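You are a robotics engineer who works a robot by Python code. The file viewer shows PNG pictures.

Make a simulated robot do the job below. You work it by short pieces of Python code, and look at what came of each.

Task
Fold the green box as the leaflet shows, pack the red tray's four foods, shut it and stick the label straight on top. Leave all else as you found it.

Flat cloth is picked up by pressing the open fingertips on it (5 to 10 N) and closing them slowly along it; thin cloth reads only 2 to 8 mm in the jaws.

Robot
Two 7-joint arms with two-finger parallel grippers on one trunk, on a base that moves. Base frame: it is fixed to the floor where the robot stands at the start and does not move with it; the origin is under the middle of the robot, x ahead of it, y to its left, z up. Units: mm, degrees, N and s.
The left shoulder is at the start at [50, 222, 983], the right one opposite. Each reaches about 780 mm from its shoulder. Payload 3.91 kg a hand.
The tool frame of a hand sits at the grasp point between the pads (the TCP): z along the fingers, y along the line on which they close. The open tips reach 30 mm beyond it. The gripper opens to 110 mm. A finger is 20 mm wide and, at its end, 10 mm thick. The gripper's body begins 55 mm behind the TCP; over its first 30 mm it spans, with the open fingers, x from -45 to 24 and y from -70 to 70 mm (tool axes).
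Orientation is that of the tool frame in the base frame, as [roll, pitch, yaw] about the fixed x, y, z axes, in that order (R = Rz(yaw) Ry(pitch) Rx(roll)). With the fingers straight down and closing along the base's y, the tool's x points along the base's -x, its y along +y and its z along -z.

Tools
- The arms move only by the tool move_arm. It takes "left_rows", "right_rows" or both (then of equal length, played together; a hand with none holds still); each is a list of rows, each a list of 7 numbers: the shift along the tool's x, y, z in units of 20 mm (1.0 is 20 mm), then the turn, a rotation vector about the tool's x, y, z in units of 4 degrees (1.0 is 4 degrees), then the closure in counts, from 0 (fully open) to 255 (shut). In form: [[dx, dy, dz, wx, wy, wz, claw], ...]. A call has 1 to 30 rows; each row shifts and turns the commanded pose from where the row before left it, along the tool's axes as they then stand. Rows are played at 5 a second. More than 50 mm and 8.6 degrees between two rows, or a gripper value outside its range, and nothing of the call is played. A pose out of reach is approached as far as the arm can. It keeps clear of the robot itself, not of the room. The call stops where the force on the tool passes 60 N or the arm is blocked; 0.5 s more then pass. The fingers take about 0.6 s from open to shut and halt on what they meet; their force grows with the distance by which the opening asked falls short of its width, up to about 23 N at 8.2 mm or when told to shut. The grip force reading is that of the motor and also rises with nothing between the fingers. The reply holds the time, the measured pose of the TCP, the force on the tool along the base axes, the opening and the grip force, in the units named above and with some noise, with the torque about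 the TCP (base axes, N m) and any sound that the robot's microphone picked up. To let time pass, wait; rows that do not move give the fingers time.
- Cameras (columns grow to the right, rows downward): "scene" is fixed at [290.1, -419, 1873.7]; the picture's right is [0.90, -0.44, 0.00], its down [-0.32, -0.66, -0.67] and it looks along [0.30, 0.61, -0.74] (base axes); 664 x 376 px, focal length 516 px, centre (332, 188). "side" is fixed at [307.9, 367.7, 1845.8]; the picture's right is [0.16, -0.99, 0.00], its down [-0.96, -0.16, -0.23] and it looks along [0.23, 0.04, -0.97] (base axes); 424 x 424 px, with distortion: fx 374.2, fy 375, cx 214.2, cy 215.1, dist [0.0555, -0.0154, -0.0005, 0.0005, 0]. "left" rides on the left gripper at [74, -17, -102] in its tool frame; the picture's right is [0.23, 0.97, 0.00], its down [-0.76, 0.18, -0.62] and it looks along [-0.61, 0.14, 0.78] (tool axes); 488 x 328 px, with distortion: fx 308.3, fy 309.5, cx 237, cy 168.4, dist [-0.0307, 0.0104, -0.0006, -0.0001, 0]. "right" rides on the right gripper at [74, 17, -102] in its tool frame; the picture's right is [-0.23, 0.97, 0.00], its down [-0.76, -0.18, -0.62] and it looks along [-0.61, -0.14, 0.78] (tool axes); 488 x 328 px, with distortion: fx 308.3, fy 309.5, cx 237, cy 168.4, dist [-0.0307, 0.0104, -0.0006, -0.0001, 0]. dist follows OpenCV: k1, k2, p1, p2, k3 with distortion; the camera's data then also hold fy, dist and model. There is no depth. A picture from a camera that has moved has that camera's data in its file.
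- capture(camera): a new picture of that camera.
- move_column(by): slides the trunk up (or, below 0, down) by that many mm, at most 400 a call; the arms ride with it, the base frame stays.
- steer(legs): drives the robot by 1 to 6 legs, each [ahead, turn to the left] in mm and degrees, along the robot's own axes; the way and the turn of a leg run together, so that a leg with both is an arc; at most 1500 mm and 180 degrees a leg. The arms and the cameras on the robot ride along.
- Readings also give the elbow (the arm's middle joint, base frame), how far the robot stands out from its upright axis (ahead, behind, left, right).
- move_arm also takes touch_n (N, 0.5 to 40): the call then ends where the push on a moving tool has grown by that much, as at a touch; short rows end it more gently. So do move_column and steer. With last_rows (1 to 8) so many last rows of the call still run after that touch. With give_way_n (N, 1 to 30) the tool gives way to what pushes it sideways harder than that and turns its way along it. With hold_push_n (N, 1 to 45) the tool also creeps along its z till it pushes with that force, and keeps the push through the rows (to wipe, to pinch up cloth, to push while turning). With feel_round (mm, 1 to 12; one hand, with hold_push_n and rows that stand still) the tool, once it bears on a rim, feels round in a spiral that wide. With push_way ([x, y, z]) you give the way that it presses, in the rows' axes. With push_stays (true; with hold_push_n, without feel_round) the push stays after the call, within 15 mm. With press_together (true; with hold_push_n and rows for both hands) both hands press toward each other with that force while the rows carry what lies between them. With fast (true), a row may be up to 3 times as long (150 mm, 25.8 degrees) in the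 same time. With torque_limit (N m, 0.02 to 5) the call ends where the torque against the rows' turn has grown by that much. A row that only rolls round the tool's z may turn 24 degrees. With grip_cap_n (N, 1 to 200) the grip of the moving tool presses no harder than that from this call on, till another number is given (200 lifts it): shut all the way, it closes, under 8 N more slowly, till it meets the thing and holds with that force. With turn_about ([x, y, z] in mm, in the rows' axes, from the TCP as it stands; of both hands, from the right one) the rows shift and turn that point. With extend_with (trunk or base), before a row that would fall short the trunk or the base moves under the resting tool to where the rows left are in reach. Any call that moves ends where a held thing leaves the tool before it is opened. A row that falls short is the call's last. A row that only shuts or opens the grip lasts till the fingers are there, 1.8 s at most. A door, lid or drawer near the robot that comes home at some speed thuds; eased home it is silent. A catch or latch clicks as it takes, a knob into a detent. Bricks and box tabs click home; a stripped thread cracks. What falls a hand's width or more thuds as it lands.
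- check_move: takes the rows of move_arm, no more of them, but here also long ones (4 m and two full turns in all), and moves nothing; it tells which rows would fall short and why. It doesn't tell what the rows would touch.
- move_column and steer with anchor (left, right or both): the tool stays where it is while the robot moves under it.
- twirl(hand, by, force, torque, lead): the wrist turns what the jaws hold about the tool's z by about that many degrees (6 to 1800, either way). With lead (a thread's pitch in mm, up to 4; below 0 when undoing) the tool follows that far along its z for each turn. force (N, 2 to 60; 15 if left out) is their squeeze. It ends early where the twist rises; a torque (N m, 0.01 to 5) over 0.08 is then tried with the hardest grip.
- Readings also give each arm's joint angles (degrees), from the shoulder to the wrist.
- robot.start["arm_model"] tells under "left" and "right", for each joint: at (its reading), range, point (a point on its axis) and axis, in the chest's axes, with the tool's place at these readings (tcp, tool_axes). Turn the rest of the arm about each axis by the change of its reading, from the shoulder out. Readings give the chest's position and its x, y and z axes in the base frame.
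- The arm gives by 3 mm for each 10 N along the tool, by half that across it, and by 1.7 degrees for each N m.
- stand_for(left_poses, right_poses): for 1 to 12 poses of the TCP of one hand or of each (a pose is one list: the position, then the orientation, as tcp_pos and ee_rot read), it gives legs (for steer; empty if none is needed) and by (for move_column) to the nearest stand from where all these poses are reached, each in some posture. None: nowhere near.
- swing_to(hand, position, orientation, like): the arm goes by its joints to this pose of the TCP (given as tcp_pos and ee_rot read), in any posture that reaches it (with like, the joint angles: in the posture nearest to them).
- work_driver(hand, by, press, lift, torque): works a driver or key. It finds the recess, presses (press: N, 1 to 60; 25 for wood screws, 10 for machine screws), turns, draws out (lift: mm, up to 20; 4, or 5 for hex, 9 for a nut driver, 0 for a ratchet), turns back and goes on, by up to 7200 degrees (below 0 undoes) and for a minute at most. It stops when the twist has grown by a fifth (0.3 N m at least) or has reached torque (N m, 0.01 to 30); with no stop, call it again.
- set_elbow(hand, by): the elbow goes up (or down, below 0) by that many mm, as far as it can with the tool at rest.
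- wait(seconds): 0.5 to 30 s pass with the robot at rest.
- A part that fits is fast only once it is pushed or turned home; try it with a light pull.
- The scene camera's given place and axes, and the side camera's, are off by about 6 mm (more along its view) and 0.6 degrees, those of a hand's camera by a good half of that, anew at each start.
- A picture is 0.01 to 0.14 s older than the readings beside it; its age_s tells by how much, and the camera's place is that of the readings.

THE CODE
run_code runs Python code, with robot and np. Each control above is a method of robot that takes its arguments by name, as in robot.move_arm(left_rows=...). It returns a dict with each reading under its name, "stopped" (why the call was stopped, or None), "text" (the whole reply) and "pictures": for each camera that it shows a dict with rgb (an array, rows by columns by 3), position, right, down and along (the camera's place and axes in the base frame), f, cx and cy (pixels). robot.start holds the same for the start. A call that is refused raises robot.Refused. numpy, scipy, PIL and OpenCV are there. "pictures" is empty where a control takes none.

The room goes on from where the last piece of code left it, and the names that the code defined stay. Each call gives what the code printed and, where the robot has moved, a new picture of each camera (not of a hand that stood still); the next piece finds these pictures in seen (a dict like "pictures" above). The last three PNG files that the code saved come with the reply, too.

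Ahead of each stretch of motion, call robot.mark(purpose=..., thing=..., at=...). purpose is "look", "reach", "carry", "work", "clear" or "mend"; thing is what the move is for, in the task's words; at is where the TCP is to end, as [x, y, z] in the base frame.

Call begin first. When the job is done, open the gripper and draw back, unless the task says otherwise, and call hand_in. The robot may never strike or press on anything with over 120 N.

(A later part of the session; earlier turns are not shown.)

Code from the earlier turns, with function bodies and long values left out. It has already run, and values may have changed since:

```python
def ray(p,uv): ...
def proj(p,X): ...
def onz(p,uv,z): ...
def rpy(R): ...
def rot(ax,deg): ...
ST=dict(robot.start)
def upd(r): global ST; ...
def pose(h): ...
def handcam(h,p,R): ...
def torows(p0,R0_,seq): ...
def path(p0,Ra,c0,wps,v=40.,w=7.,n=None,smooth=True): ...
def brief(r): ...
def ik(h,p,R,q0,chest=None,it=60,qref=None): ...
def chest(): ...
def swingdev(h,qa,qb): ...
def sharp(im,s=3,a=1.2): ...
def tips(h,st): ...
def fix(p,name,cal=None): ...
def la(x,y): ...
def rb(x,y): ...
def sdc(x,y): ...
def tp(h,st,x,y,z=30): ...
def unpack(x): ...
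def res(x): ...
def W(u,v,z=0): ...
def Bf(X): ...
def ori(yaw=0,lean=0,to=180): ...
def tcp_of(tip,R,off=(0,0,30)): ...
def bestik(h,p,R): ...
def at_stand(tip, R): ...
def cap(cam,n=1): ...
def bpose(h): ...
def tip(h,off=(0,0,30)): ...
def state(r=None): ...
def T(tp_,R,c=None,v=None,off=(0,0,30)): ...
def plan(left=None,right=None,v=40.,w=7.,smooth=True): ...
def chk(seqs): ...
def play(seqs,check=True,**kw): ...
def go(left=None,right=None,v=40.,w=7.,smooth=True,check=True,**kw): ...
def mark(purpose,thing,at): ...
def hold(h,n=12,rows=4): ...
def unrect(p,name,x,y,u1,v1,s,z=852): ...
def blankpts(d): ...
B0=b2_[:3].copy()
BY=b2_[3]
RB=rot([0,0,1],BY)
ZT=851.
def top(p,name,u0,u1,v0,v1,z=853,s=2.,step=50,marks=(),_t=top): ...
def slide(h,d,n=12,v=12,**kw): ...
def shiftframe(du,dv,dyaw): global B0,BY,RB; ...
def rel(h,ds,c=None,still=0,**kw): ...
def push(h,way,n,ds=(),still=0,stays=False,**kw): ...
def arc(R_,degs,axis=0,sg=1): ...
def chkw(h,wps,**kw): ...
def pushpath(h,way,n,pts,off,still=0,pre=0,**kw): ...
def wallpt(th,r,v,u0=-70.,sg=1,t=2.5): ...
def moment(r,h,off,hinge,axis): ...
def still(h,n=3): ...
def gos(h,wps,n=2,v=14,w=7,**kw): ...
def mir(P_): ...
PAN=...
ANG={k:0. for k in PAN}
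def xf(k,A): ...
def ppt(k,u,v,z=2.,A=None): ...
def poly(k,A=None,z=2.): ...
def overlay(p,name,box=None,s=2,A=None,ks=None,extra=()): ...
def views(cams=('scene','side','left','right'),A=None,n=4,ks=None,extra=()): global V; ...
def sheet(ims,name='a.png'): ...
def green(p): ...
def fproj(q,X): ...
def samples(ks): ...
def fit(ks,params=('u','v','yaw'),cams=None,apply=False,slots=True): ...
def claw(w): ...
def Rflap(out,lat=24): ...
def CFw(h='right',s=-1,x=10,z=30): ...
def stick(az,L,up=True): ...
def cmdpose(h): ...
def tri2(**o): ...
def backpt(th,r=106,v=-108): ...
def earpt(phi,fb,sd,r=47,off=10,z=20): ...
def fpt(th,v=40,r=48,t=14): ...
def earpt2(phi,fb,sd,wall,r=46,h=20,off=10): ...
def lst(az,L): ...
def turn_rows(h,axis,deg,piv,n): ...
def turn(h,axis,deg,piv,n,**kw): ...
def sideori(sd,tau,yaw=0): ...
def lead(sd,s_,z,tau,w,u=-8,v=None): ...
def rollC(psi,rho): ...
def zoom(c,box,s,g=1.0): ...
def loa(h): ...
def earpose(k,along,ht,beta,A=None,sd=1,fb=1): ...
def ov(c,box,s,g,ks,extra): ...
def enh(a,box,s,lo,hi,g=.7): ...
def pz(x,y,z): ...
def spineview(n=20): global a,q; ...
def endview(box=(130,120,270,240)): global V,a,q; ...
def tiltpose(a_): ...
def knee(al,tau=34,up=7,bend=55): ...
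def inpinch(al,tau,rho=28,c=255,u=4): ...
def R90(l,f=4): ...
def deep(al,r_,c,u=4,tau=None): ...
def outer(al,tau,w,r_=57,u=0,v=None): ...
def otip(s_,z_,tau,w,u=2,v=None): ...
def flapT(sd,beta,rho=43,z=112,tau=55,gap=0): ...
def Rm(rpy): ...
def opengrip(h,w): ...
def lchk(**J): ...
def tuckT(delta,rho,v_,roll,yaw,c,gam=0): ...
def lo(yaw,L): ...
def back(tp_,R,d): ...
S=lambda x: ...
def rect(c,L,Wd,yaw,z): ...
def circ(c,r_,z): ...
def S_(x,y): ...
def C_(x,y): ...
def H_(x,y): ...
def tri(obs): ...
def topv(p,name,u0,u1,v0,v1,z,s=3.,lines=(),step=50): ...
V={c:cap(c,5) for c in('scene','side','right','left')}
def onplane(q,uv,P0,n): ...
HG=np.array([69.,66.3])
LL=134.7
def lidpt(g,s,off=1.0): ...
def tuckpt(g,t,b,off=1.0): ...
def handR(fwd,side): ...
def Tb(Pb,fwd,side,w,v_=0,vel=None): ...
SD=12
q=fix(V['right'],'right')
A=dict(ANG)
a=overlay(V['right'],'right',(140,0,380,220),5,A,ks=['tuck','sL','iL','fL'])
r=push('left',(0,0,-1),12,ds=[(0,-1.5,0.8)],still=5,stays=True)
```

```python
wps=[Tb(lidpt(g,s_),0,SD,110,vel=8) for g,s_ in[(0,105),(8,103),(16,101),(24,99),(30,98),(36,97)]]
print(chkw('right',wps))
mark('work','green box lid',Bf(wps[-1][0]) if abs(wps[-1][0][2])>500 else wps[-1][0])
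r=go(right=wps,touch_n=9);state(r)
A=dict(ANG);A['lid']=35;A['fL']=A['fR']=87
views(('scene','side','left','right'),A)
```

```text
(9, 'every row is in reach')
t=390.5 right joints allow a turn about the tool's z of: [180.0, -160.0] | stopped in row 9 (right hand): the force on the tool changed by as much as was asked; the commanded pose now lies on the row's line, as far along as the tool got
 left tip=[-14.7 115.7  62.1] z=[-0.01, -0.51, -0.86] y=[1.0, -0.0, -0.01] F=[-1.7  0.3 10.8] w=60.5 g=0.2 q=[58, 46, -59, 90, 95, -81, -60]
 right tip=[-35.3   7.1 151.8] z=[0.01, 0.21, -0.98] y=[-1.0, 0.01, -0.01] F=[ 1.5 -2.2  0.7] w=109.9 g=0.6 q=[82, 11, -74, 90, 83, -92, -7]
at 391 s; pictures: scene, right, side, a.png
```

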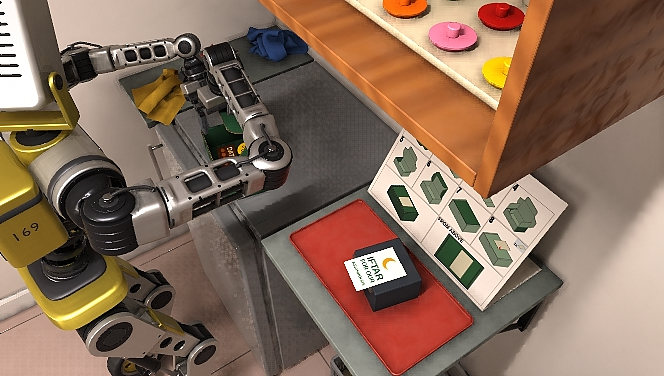

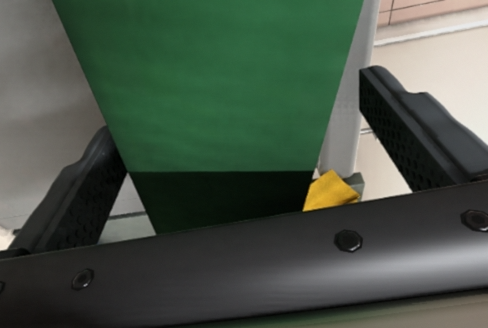

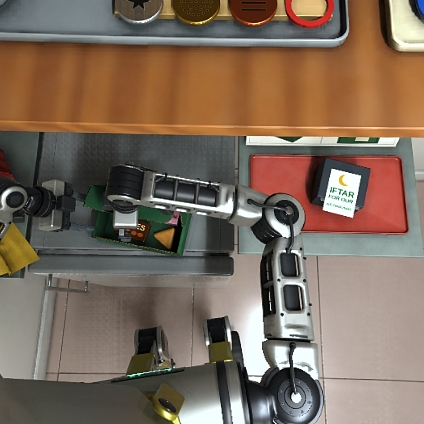

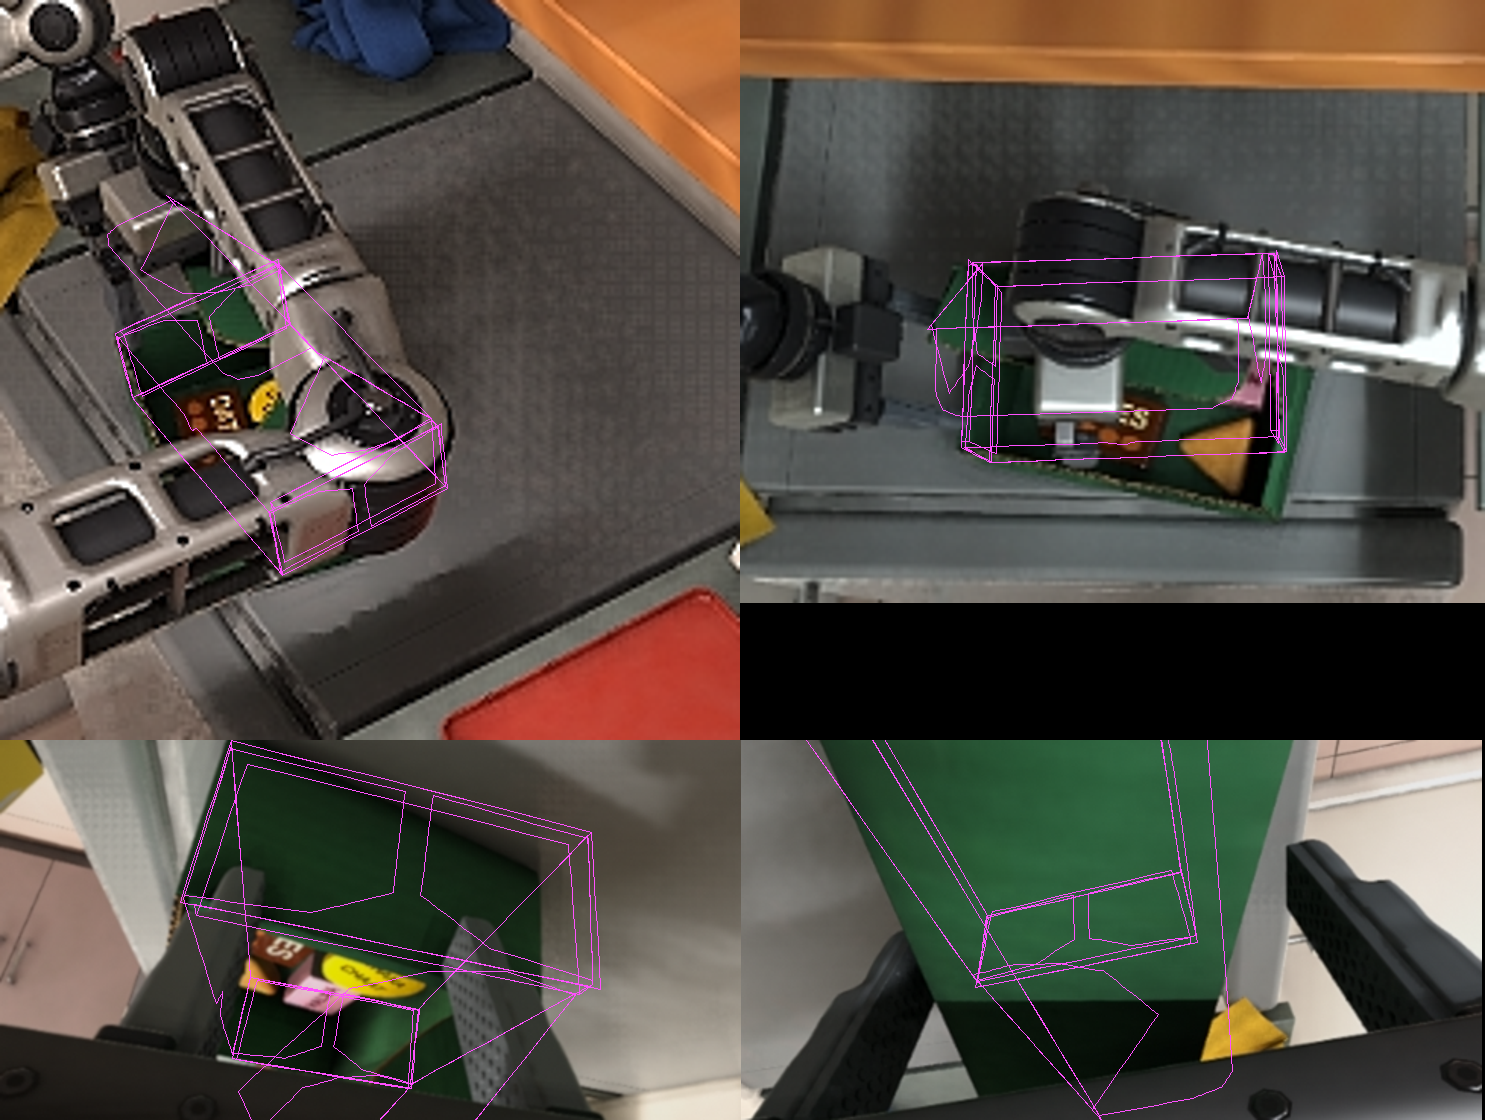

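```python
V={c:cap(c,5) for c in('scene','side','left','right')}
enh(V['side']['rgb'],(60,150,220,290),8,0,170,.7).save('a.png')
enh(V['left']['rgb'],(60,0,440,250),3.2,0,140,.7).save('b.png')
enh(V['scene']['rgb'],(180,70,320,210),7,0,170,.7).save('c.png')
```

```text
at 391 s; pictures: a.png, b.png, c.png
```

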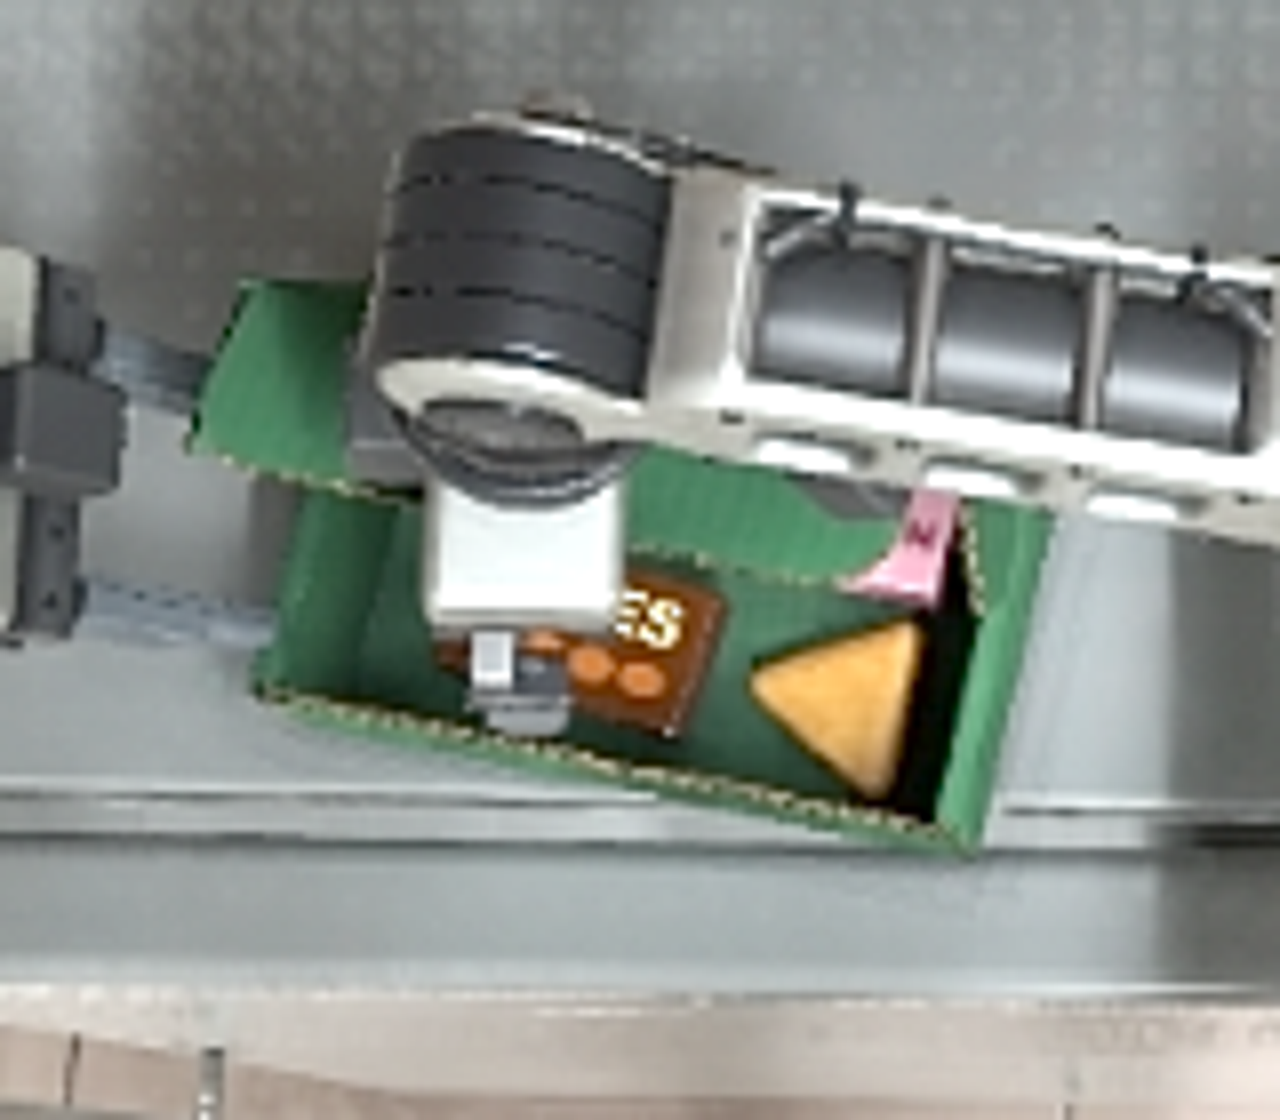

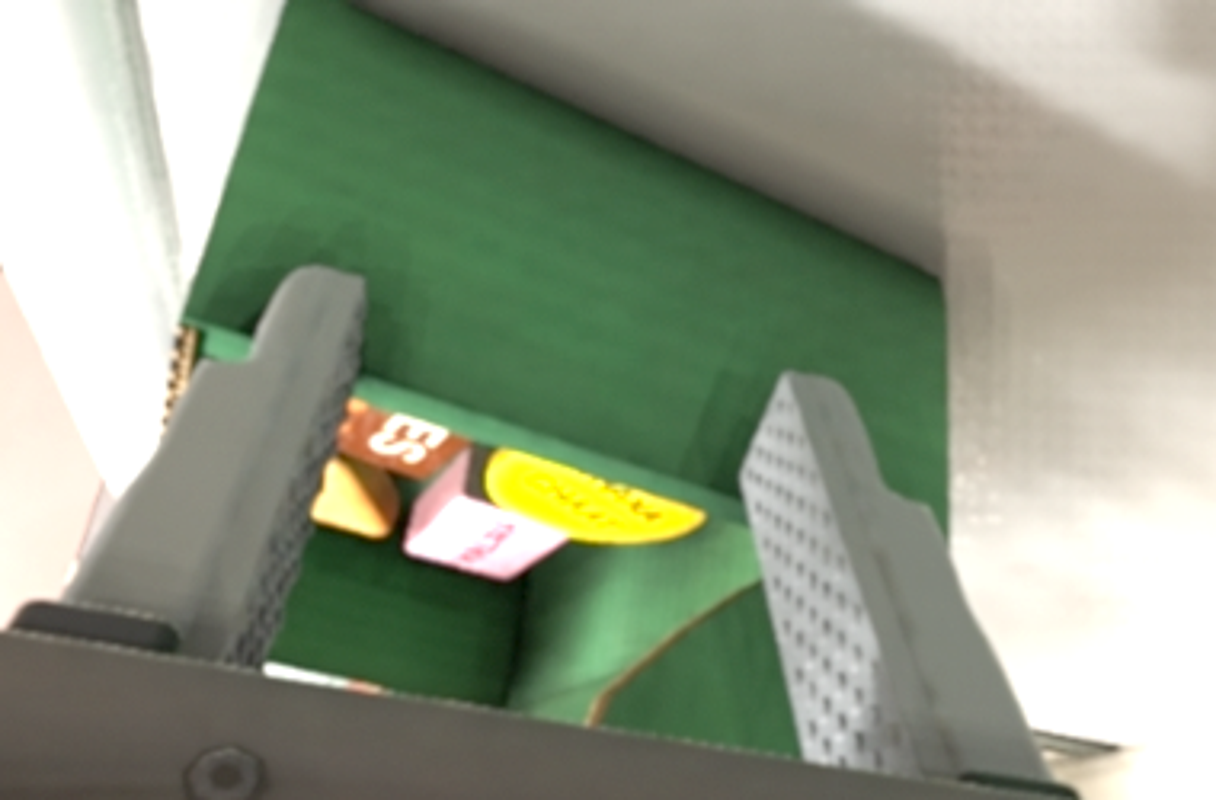

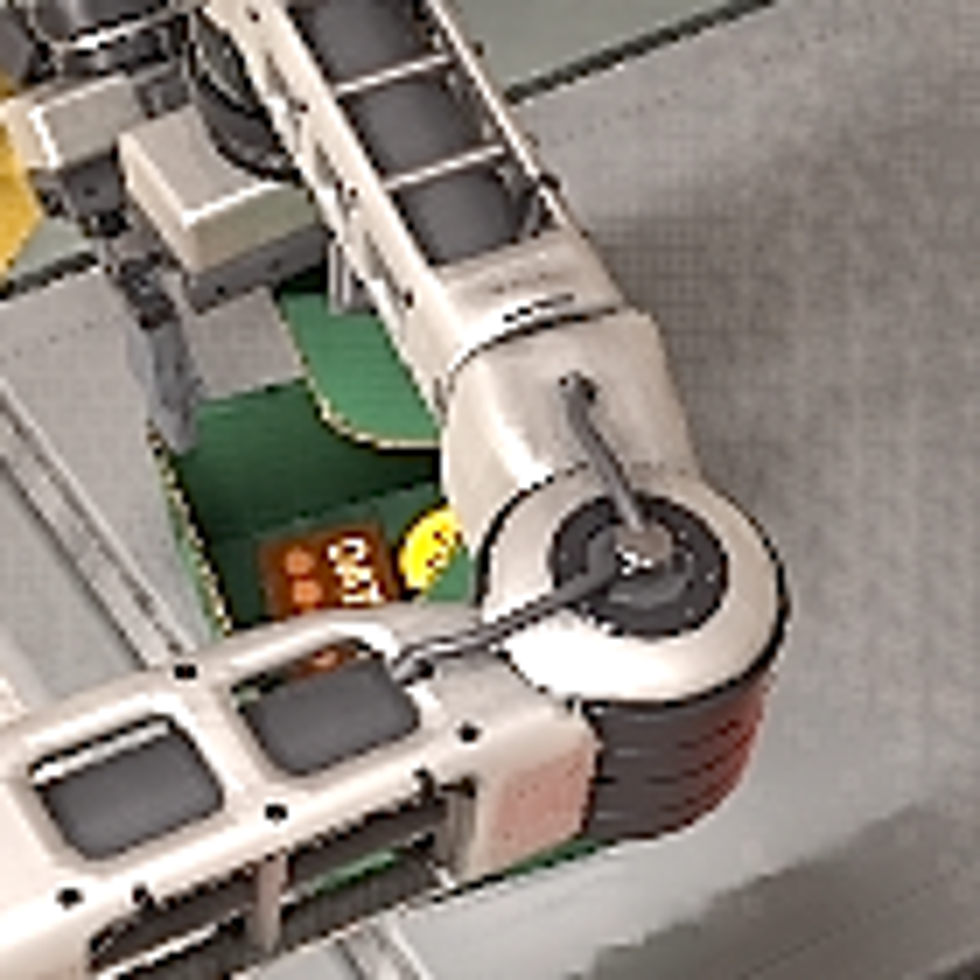

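```python
from scipy.optimize import least_squares
from scipy.spatial.transform import Rotation as Rot
Q={c:fix(V[c],c) for c in V}
def sp(x,y): return (60+x/8-.5,150+y/8-.5)
def lp(x,y): return (60+x/3.2-.5,y/3.2-.5)
def cp(x,y): return (180+x/7-.5,70+y/7-.5)
def boxX(x,P):
    R=Rot.from_euler('zyx',[x[3],x[4],x[5]],degrees=True).as_matrix();return np.array(P,float)@R.T+x[:3]
def pj(c,P): return proj(Q[c],np.array([W(*p) for p in np.atleast_2d(P)]))
def dline(c,uv,x,P,Pq):
    L=pj(c,boxX(x,np.linspace(P,Pq,30)));d=L[1:]-L[:-1];t=np.clip(((np.array(uv)-L[:-1])*d).sum(1)/(d*d).sum(1),0,1);e=L[:-1]+t[:,None]*d-uv;i=np.argmin((e*e).sum(1))
    return (e[i,0]*d[i,1]-e[i,1]*d[i,0])/np.linalg.norm(d[i])
def res(x,flat=False):
    g,t=x[6],x[7];r=[]
    for c,uv,P in[('side',sp(258,688),(-70,112,66.3)),('side',sp(965,838),(-70,-112,66.3)),('left',lp(182,320),(-70,114.5,66.5)),('left',lp(943,280),(70,114.5,1))]:
        r+=list(pj(c,boxX(x,P))[0]-uv)
    Cc=lidpt(g,LL,.7);Tt=tuckpt(g,t,58,.7)
    for c,uv,P,Pq in[('left',lp(345,0),(-70,114.5,1),(70,114.5,1)),('left',lp(290,0),(-70,114.5,1),(-70,114.5,66)),('left',lp(358,374),(-70,114.5,66.5),(70,114.5,66.5)),('left',lp(745,500),(-70,114.5,66.5),(70,114.5,66.5)),('left',lp(949,530),(70,114.5,1),(70,114.5,66.5)),
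        ('side',sp(1052,520),(-70,-114.5,66.5),(70,-114.5,66.5)),('side',sp(400,745),(-70.7,110,1),(-70.7,-110,1)),('scene',cp(300,378),(-70,114.5,66.5),(70,114.5,66.5)),('scene',cp(225,625),(-70,112,66.3),(-70,-112,66.3)),('scene',cp(600,845),(-70,-114.5,1),(70,-114.5,1)),
        ('side',sp(300,478),(Tt[0],90,Tt[1]),(Tt[0],-90,Tt[1])),('side',sp(800,580),(Tt[0],90,Tt[1]),(Tt[0],-90,Tt[1])),
        ('right',(55,0),(Cc[0],97,Cc[1]),(Cc[0],-97,Cc[1])),('right',(157,230),(Cc[0],97,Cc[1]),(Cc[0],-97,Cc[1])),('right',(364,0),(Tt[0],90,Tt[1]),(Tt[0],-90,Tt[1])),('right',(304,208),(Tt[0],90,Tt[1]),(Tt[0],-90,Tt[1]))]:
        r.append(dline(c,np.array(uv,float),x,np.array(P,float),np.array(Pq,float))*(.15 if c=='right' else 1))
    if flat: r+=[x[2]*5,x[4]*10,x[5]*10]
    return np.array(r)
for flat in(False,True):
    s=least_squares(res,[-20,-10,0,-14,0,0,18,56],args=(flat,));print(s.x.round(1),s.fun.round(1))
```

```text
[-29.4 -11.4  -0.2 -13.7  -0.3   0.2  18.3  47.4] [ 0.1  0.7 -2.1 -0.3  0.9 -0.9  0.7  0.2 -1.4 -0.5  0.  -0.4 -0.8  2.9  0.2  0.  -0.3 -0.8 -0.  -0.1 -0.8 -0.2  0.7  0.4]
[-29.7 -11.6   0.  -13.8  -0.    0.   18.5  47.5] [ 0.1  0.6 -2.2 -0.2  1.3 -0.7  0.2 -0.2 -1.7 -0.7  0.2  0.1 -0.8  2.9  0.1 -0.  -0.3 -0.8 -0.  -0.1 -0.8 -0.2  0.6  0.4  0.2 -0.3  0.3]
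at 391 s; pictures: none, as the robot has not moved
```

```python
B0old,BYold=B0.copy(),BY;RBold=RB.copy()
def Wold(u,v,z=0): return np.r_[B0old[:2],ZT]+RBold@np.array([u,v,z],float)
shiftframe(-29.7,-11.6,-13.8)
ANG['lid']=18.5;ANG['tuck']=48;ANG['fL']=ANG['fR']=78
PAN['fR']=PAN['fR'][:3]+([(135,-103),(136,-109),(138.5,-114),(143.5,-121.4),(149.5,-128),(156,-134),(164,-141),(175,-149),(186,-156),(197,-160),(243,-160),(261,-103)],)
PAN['fL']=PAN['fL'][:3]+([(a,-b) for a,b in PAN['fR'][3]],)
state()
overlay(V['side'],'side',(60,150,220,290),8,ks=['fL','fR','lid','tuck','sR','iR','front']).save('a.png')
overlay(V['left'],'left',(180,100,380,250),6,ks=['fL','fR','sL','iL']).save('b.png')
overlay(V['scene'],'scene',(195,95,265,165),12,ks=['fL','sL','iL']).save('c.png')
```

```text
left tip=[-15.8 127.2  62.1] z=[0.11, -0.5, -0.86] y=[0.97, 0.24, -0.01] F=[-1.7 -0.1 10.8] w=60.5 g=0.2 q=[58, 46, -59, 90, 95, -81, -60]
 right tip=[ -9.9  16.9 151.8] z=[-0.04, 0.21, -0.98] y=[-0.97, -0.23, -0.01] F=[ 2.  -1.8  0.7] w=109.9 g=0.6 q=[82, 11, -74, 90, 83, -92, -7]
at 391 s; pictures: a.png, b.png, c.png
```

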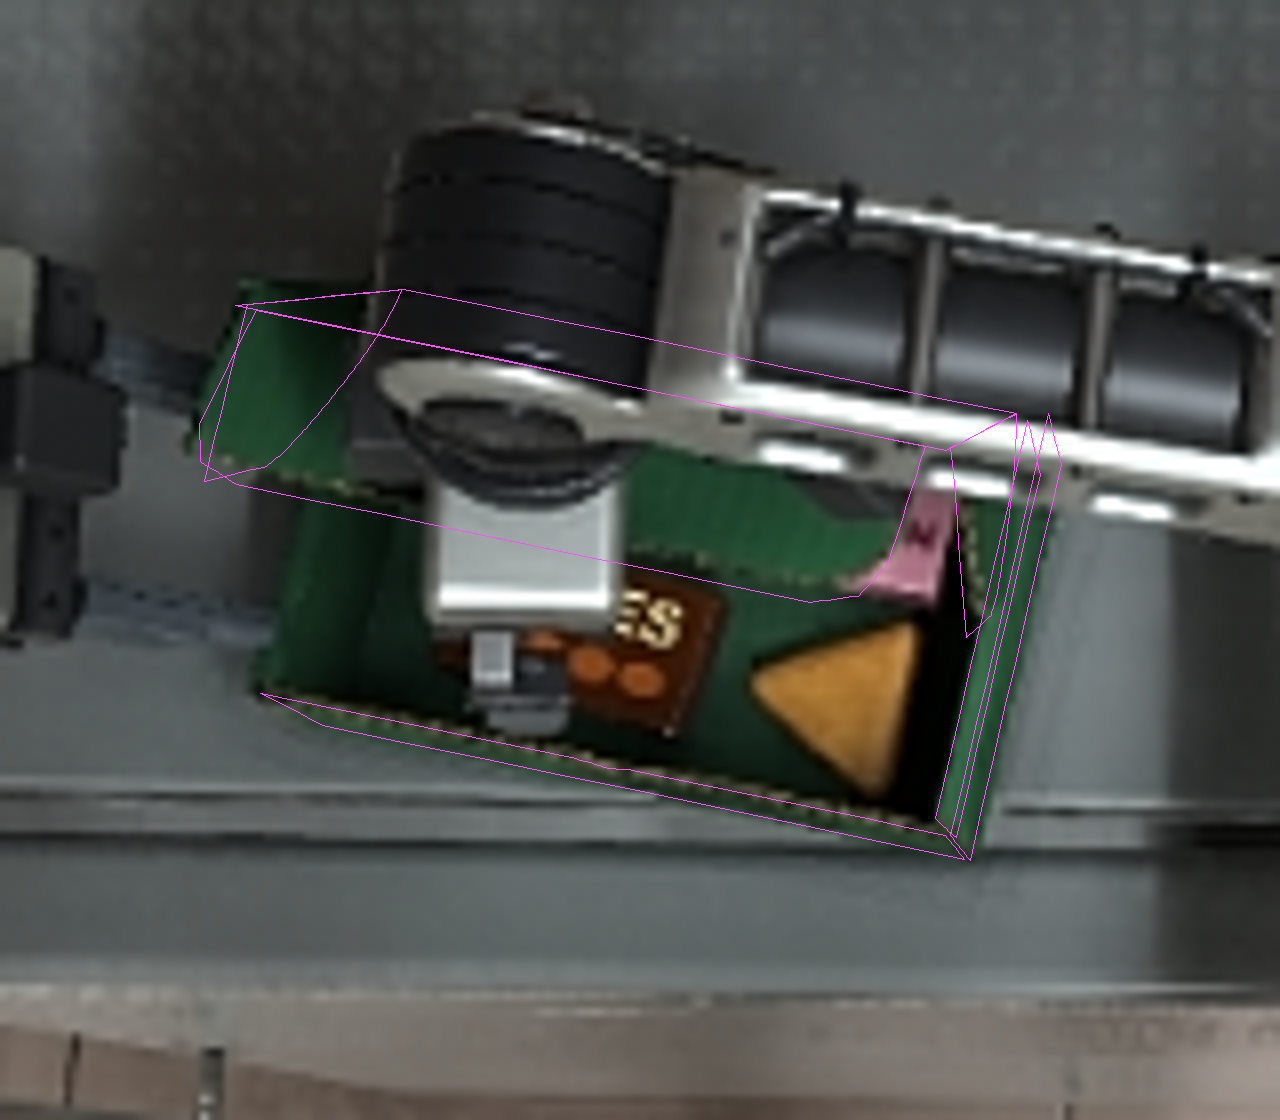

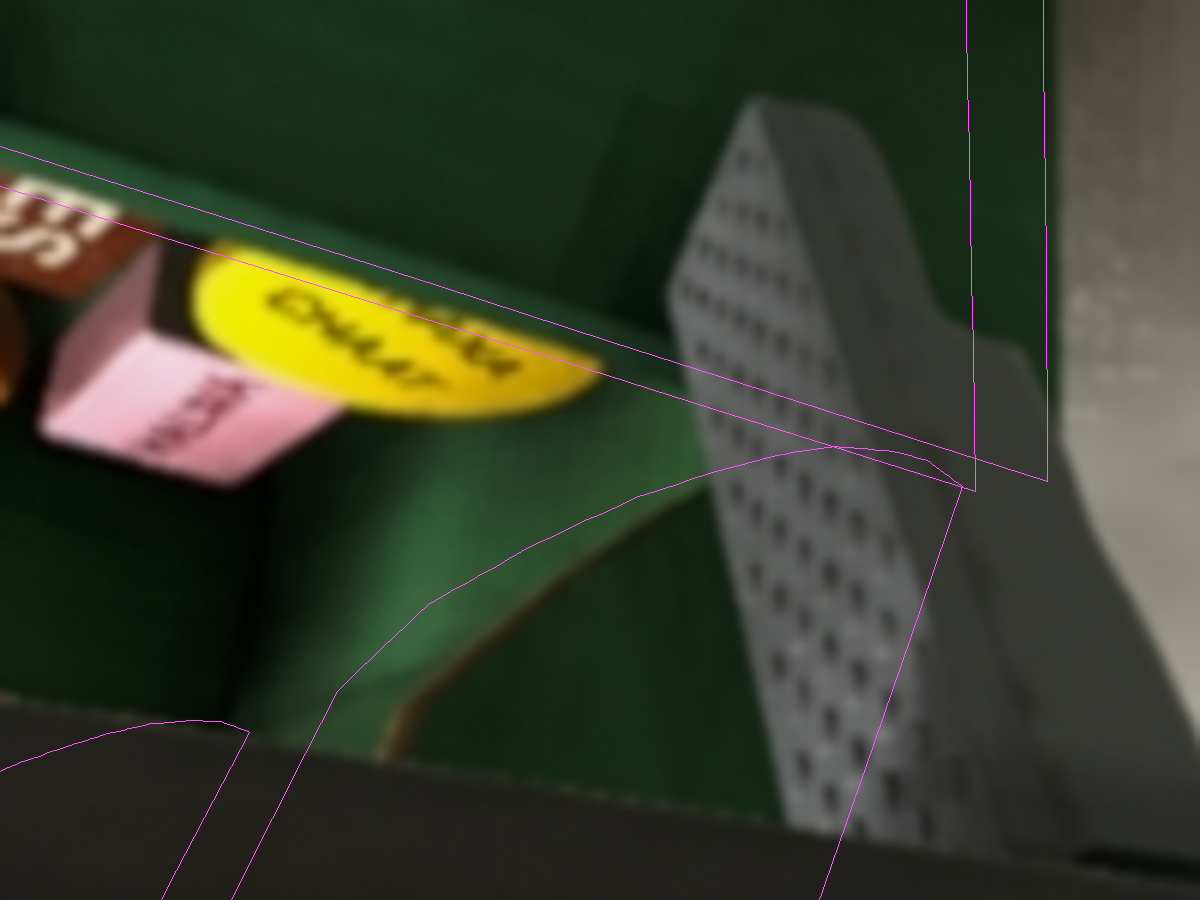

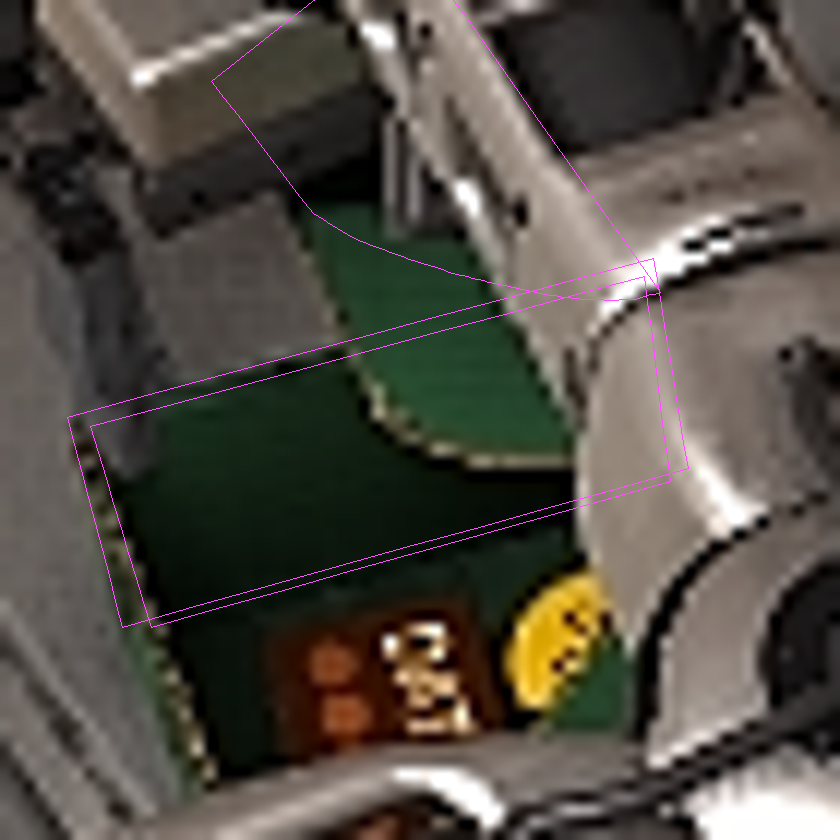

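```python
def dpoly(c,uv,P3,closed=True):
    P3=np.array(P3);P3=np.vstack([P3,P3[:1]]) if closed else P3
    L=pj(c,np.vstack([np.linspace(a,b,8)[:-1] for a,b in zip(P3[:-1],P3[1:])]+[P3[-1:]]));d=L[1:]-L[:-1];t=np.clip(((np.array(uv)-L[:-1])*d).sum(1)/((d*d).sum(1)+1e-9),0,1);e=L[:-1]+t[:,None]*d-uv;i=np.argmin((e*e).sum(1))
    return (e[i,0]*d[i,1]-e[i,1]*d[i,0])/np.linalg.norm(d[i])
def l6(x,y): return np.array((180+x/6-.5,100+y/6-.5))
def c12(x,y): return np.array((195+x/12-.5,95+y/12-.5))
def res2(x):
    A=dict(ANG);A.update(lid=x[0],tuck=x[1],fL=x[2],fR=x[3]);r=[]
    fl=poly('fL',A);fr=poly('fR',A);tk=poly('tuck',A)
    for uv in[(708,490),(600,555),(500,630),(410,705),(388,755)]: r.append(dpoly('left',l6(*uv),fl[:11],False)*.3)
    r+=list(pj('side',fr[-2])[0]-sp(980,612));r.append(dpoly('side',np.array(sp(958,505)),fr[-2:],False))
    r+=list(pj('side',fl[-2])[0]-sp(190,452))
    for uv in[(300,478),(800,580)]: r.append(dpoly('side',np.array(sp(*uv)),tk[4:6],False))
    r.append(dpoly('side',np.array(sp(300,290)),tk[:2],False)*.3)
    for uv in[(295,210),(345,350)]: r.append(dpoly('scene',c12(*uv),tk[4:6],False))
    for uv in[(55,0),(157,230)]: r.append(dpoly('right',np.array(uv,float),tk[:2],False)*.1)
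    for uv in[(364,0),(304,208)]: r.append(dpoly('right',np.array(uv,float),tk[4:6],False)*.1)
    return np.array(r)
s=least_squares(res2,[16,50,77,77]);print(s.x.round(1),s.fun.round(1))
A=dict(ANG);A.update(lid=s.x[0],tuck=s.x[1],fL=s.x[2],fR=s.x[3]);print(poly('fL',A).round(1))
# fridge edge lines in the present frame
for uv in[(0,795),(600,800),(1150,808),(0,835),(1150,845),(0,985),(1150,995)]: print(uv,Bf(onz(Q['side'],sp(*uv),ZT)).round(0))
```

```text
[16.3 50.4 72.3 74.9] [ 0.4 -0.  -0.4  0.3 -0.1 -0.2  1.5 -0.7 -0.5  0.9 -0.1 -0.1  0.4 -0.3  0.5  0.1 -0.   1.1  0.6]
[[ 68.2 103.   66.9]
 [ 62.4 104.8  66.2]
 [ 57.1 106.3  67.1]
 [ 48.9 108.6  69.7]
 [ 41.1 110.6  73.5]
 [ 33.7 112.4  78. ]
 [ 24.9 114.5  83.6]
 [ 14.3 117.   91.7]
 [  4.6 119.1 100.2]
 [ -2.4 120.3 109.5]
 [-16.4 120.3 153.3]
 [ 29.9 103.  187. ]]
(0, 795) [-114.  211.    0.]
(600, 800) [-75.  14.   0.]
(1150, 808) [ -40. -169.    0.]
(0, 835) [-127.  207.    0.]
(1150, 845) [ -52. -171.    0.]
(0, 985) [-175.  192.    0.]
(1150, 995) [-101. -182.    0.]
at 391 s; pictures: none, as the robot has not moved
```

```python
for uv in[(155,65),(250,38),(275,25)]: print('left wall',Bf(onz(Q['scene'],uv,ZT)).round(0))
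for uv in[(50,300),(38,370)]: print('baseboard',Bf(onz(Q['side'],uv,40)).round(0))
print('elbows',Bf(ST['left_elbow']),Bf(ST['right_elbow']),'chest',Bf(ST['chest position']))
def LF(g,l,w,v_):
    a=np.radians(g);return np.array([HG[0]-l*np.sin(a)-w*np.cos(a),v_,HG[1]+l*np.cos(a)-w*np.sin(a)])
TAU=65
def Lp(g,v_,wb,op,l=90,c=None,vel=None):
    """left hand at lid: back pad at depth wb (negative = behind), opening op"""
    return T(LF(g,l,wb+op/2,v_),rot([0,1,0],-g)@ori(-90,TAU,90),claw(op) if c is None else c,vel)
for TAU in(55,65,75):
    print(TAU,lchk(left=[Lp(0,135,-5,42),Lp(0,58,-1.5,6),Lp(20,58,-1.5,6),Lp(45,58,-1.5,6),Lp(70,58,-1.5,6),Lp(70,130,-1.5,6)]))
    R=Lp(70,58,-1.5,6)[1];t=LF(70,90,1.5,58);print('  wrist',(t-R[:,2]*290).round(),'cam',(t+R@[74,-17,-132]).round(),'rail',(t+R@[20,56,-85]).round())
```

```text
left wall [-128.  574.    0.]
left wall [214. 603.  -0.]
left wall [325. 650.   0.]
baseboard [-312.  536. -811.]
baseboard [-614.  493. -811.]
elbows [-318.4  300.6  228.2] [  10.4 -310.8  296.8] chest [-402.5 -179.8  334.7]
55 every row is in reach
  wrist [-172.  296.  153.] cam [-36. 209.  85.] rail [-27. 139. 159.]
65 every row is in reach
  wrist [-131.  321.  138.] cam [-11. 209.  76.] rail [-14. 143. 154.]
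75 every row is in reach
  wrist [-87. 338. 121.] cam [ 13. 205.  67.] rail [  1. 145. 149.]
at 391 s; pictures: scene, side
```

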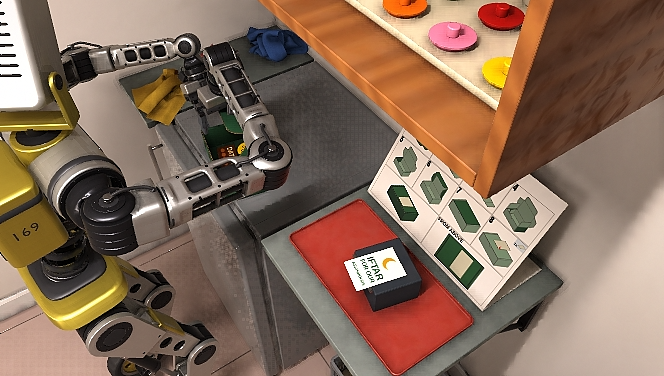

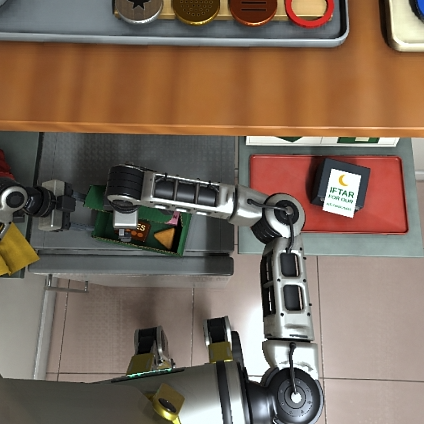

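```python
TAU=62
Rr=bpose('right')[1].copy()
def Rb(P,R=None,w=110,vel=None):
    R=Rr if R is None else R
    return T(np.array(P,float)+R[:,1]*w/2,R,claw(w),vel)
Rl=bpose('left')[1].copy()
rw=[Rb((62,28,162),vel=14),Rb((78,0,171),vel=25),Rb((78,-110,171)),Rb((64,-140,168),vel=25),Rb((27,-138,156),vel=20)]
lw=[T((-15.5,129,66),Rl,claw(60),v=3),T((-12,136,84),Rl,claw(60),v=12),T((15,146,125),ori(-90,48,90),claw(50),v=20),Lp(3,137,-5,42,vel=15)]
s=plan(left=lw,right=rw);print(len(s['left']),chk(s))
mark('mend','green box lid flaps',(50,150,165))
r=play(s);state(r);print(Bf(ST['right_elbow']),Bf(ST['left_elbow']))
ANG.update(lid=2,fL=75,fR=76,tuck=51)
views()
```

```text
11 every row is in reach
t=393.2 left joints allow a turn about the tool's z of: [80.0, -270.0] | right joints allow a turn about the tool's z of: [180.0, -160.0]
 left tip=[ 44.8 135.9 157.2] z=[0.03, -0.88, -0.47] y=[1.0, 0.0, 0.06] F=[0.3 0.4 0.9] w=41.9 g=0.0 q=[67, 29, -48, 47, 117, -102, -93]
 right tip=[ -24.2 -149.2  157.9] z=[-0.05, 0.2, -0.98] y=[-0.97, -0.24, -0.0] F=[ 1.2  0.2 -0.5] w=109.8 g=0.2 q=[77, 42, -67, 121, 90, -95, -7]
[  -1.9 -470.   290.4] [-240.4  255.6  241.3]
at 393 s; pictures: scene, right, left, side, a.png
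```

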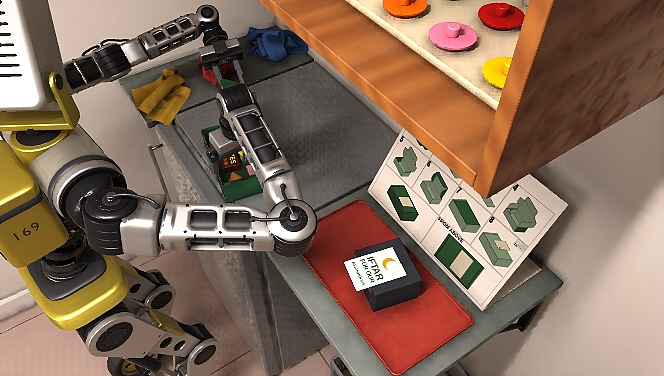

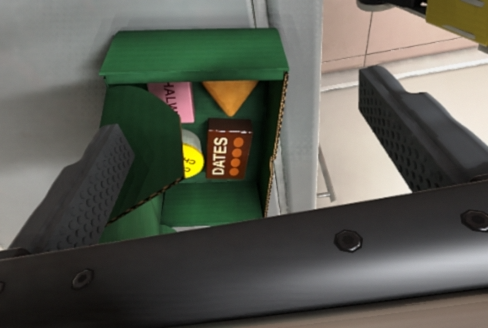

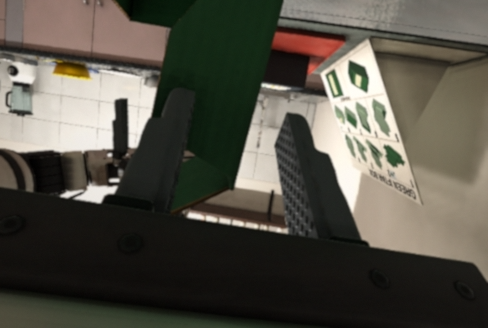

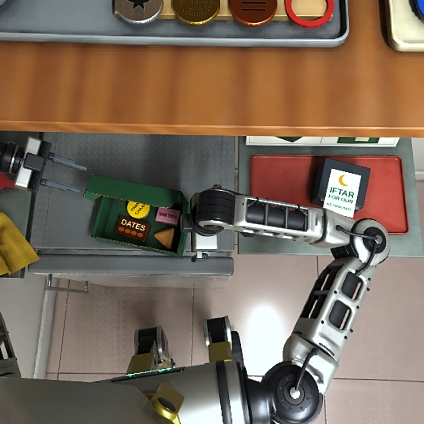

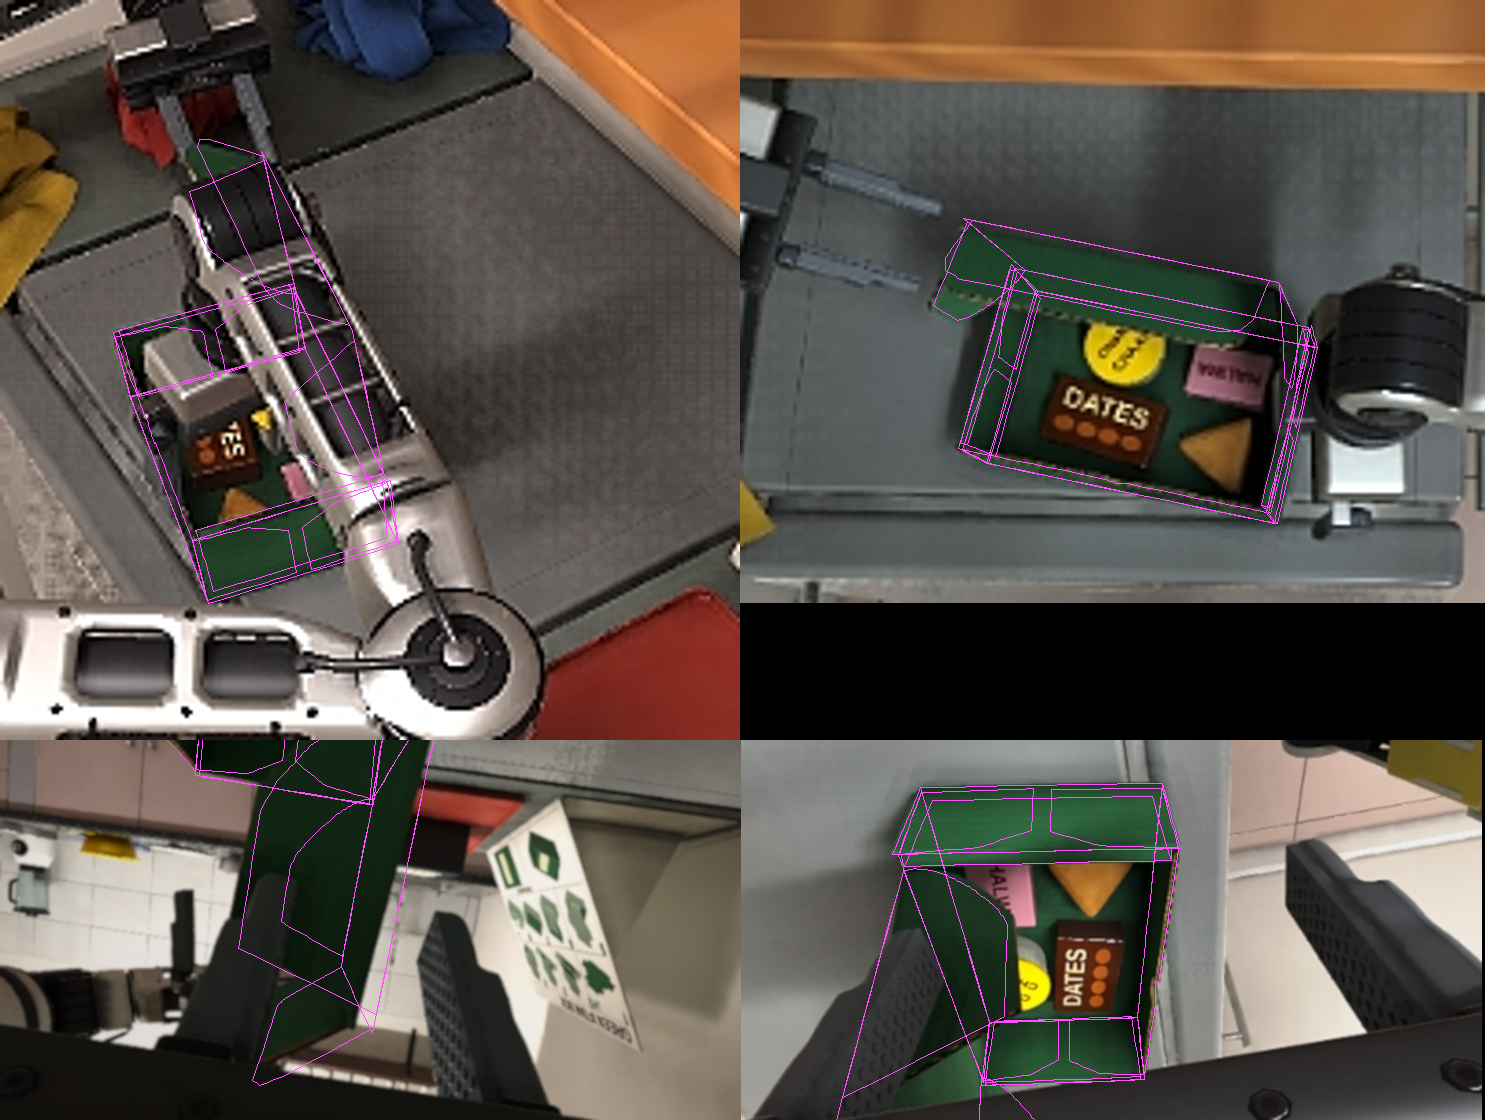

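```python
enh(V['left']['rgb'],(100,0,360,230),4,0,110,.7).save('a.png')
enh(V['right']['rgb'],(80,15,310,240),4.5,0,150,.7).save('b.png')
enh(V['side']['rgb'],(60,150,220,290),8,0,170,.7).save('c.png')
```

```text
at 393 s; pictures: a.png, b.png, c.png
```

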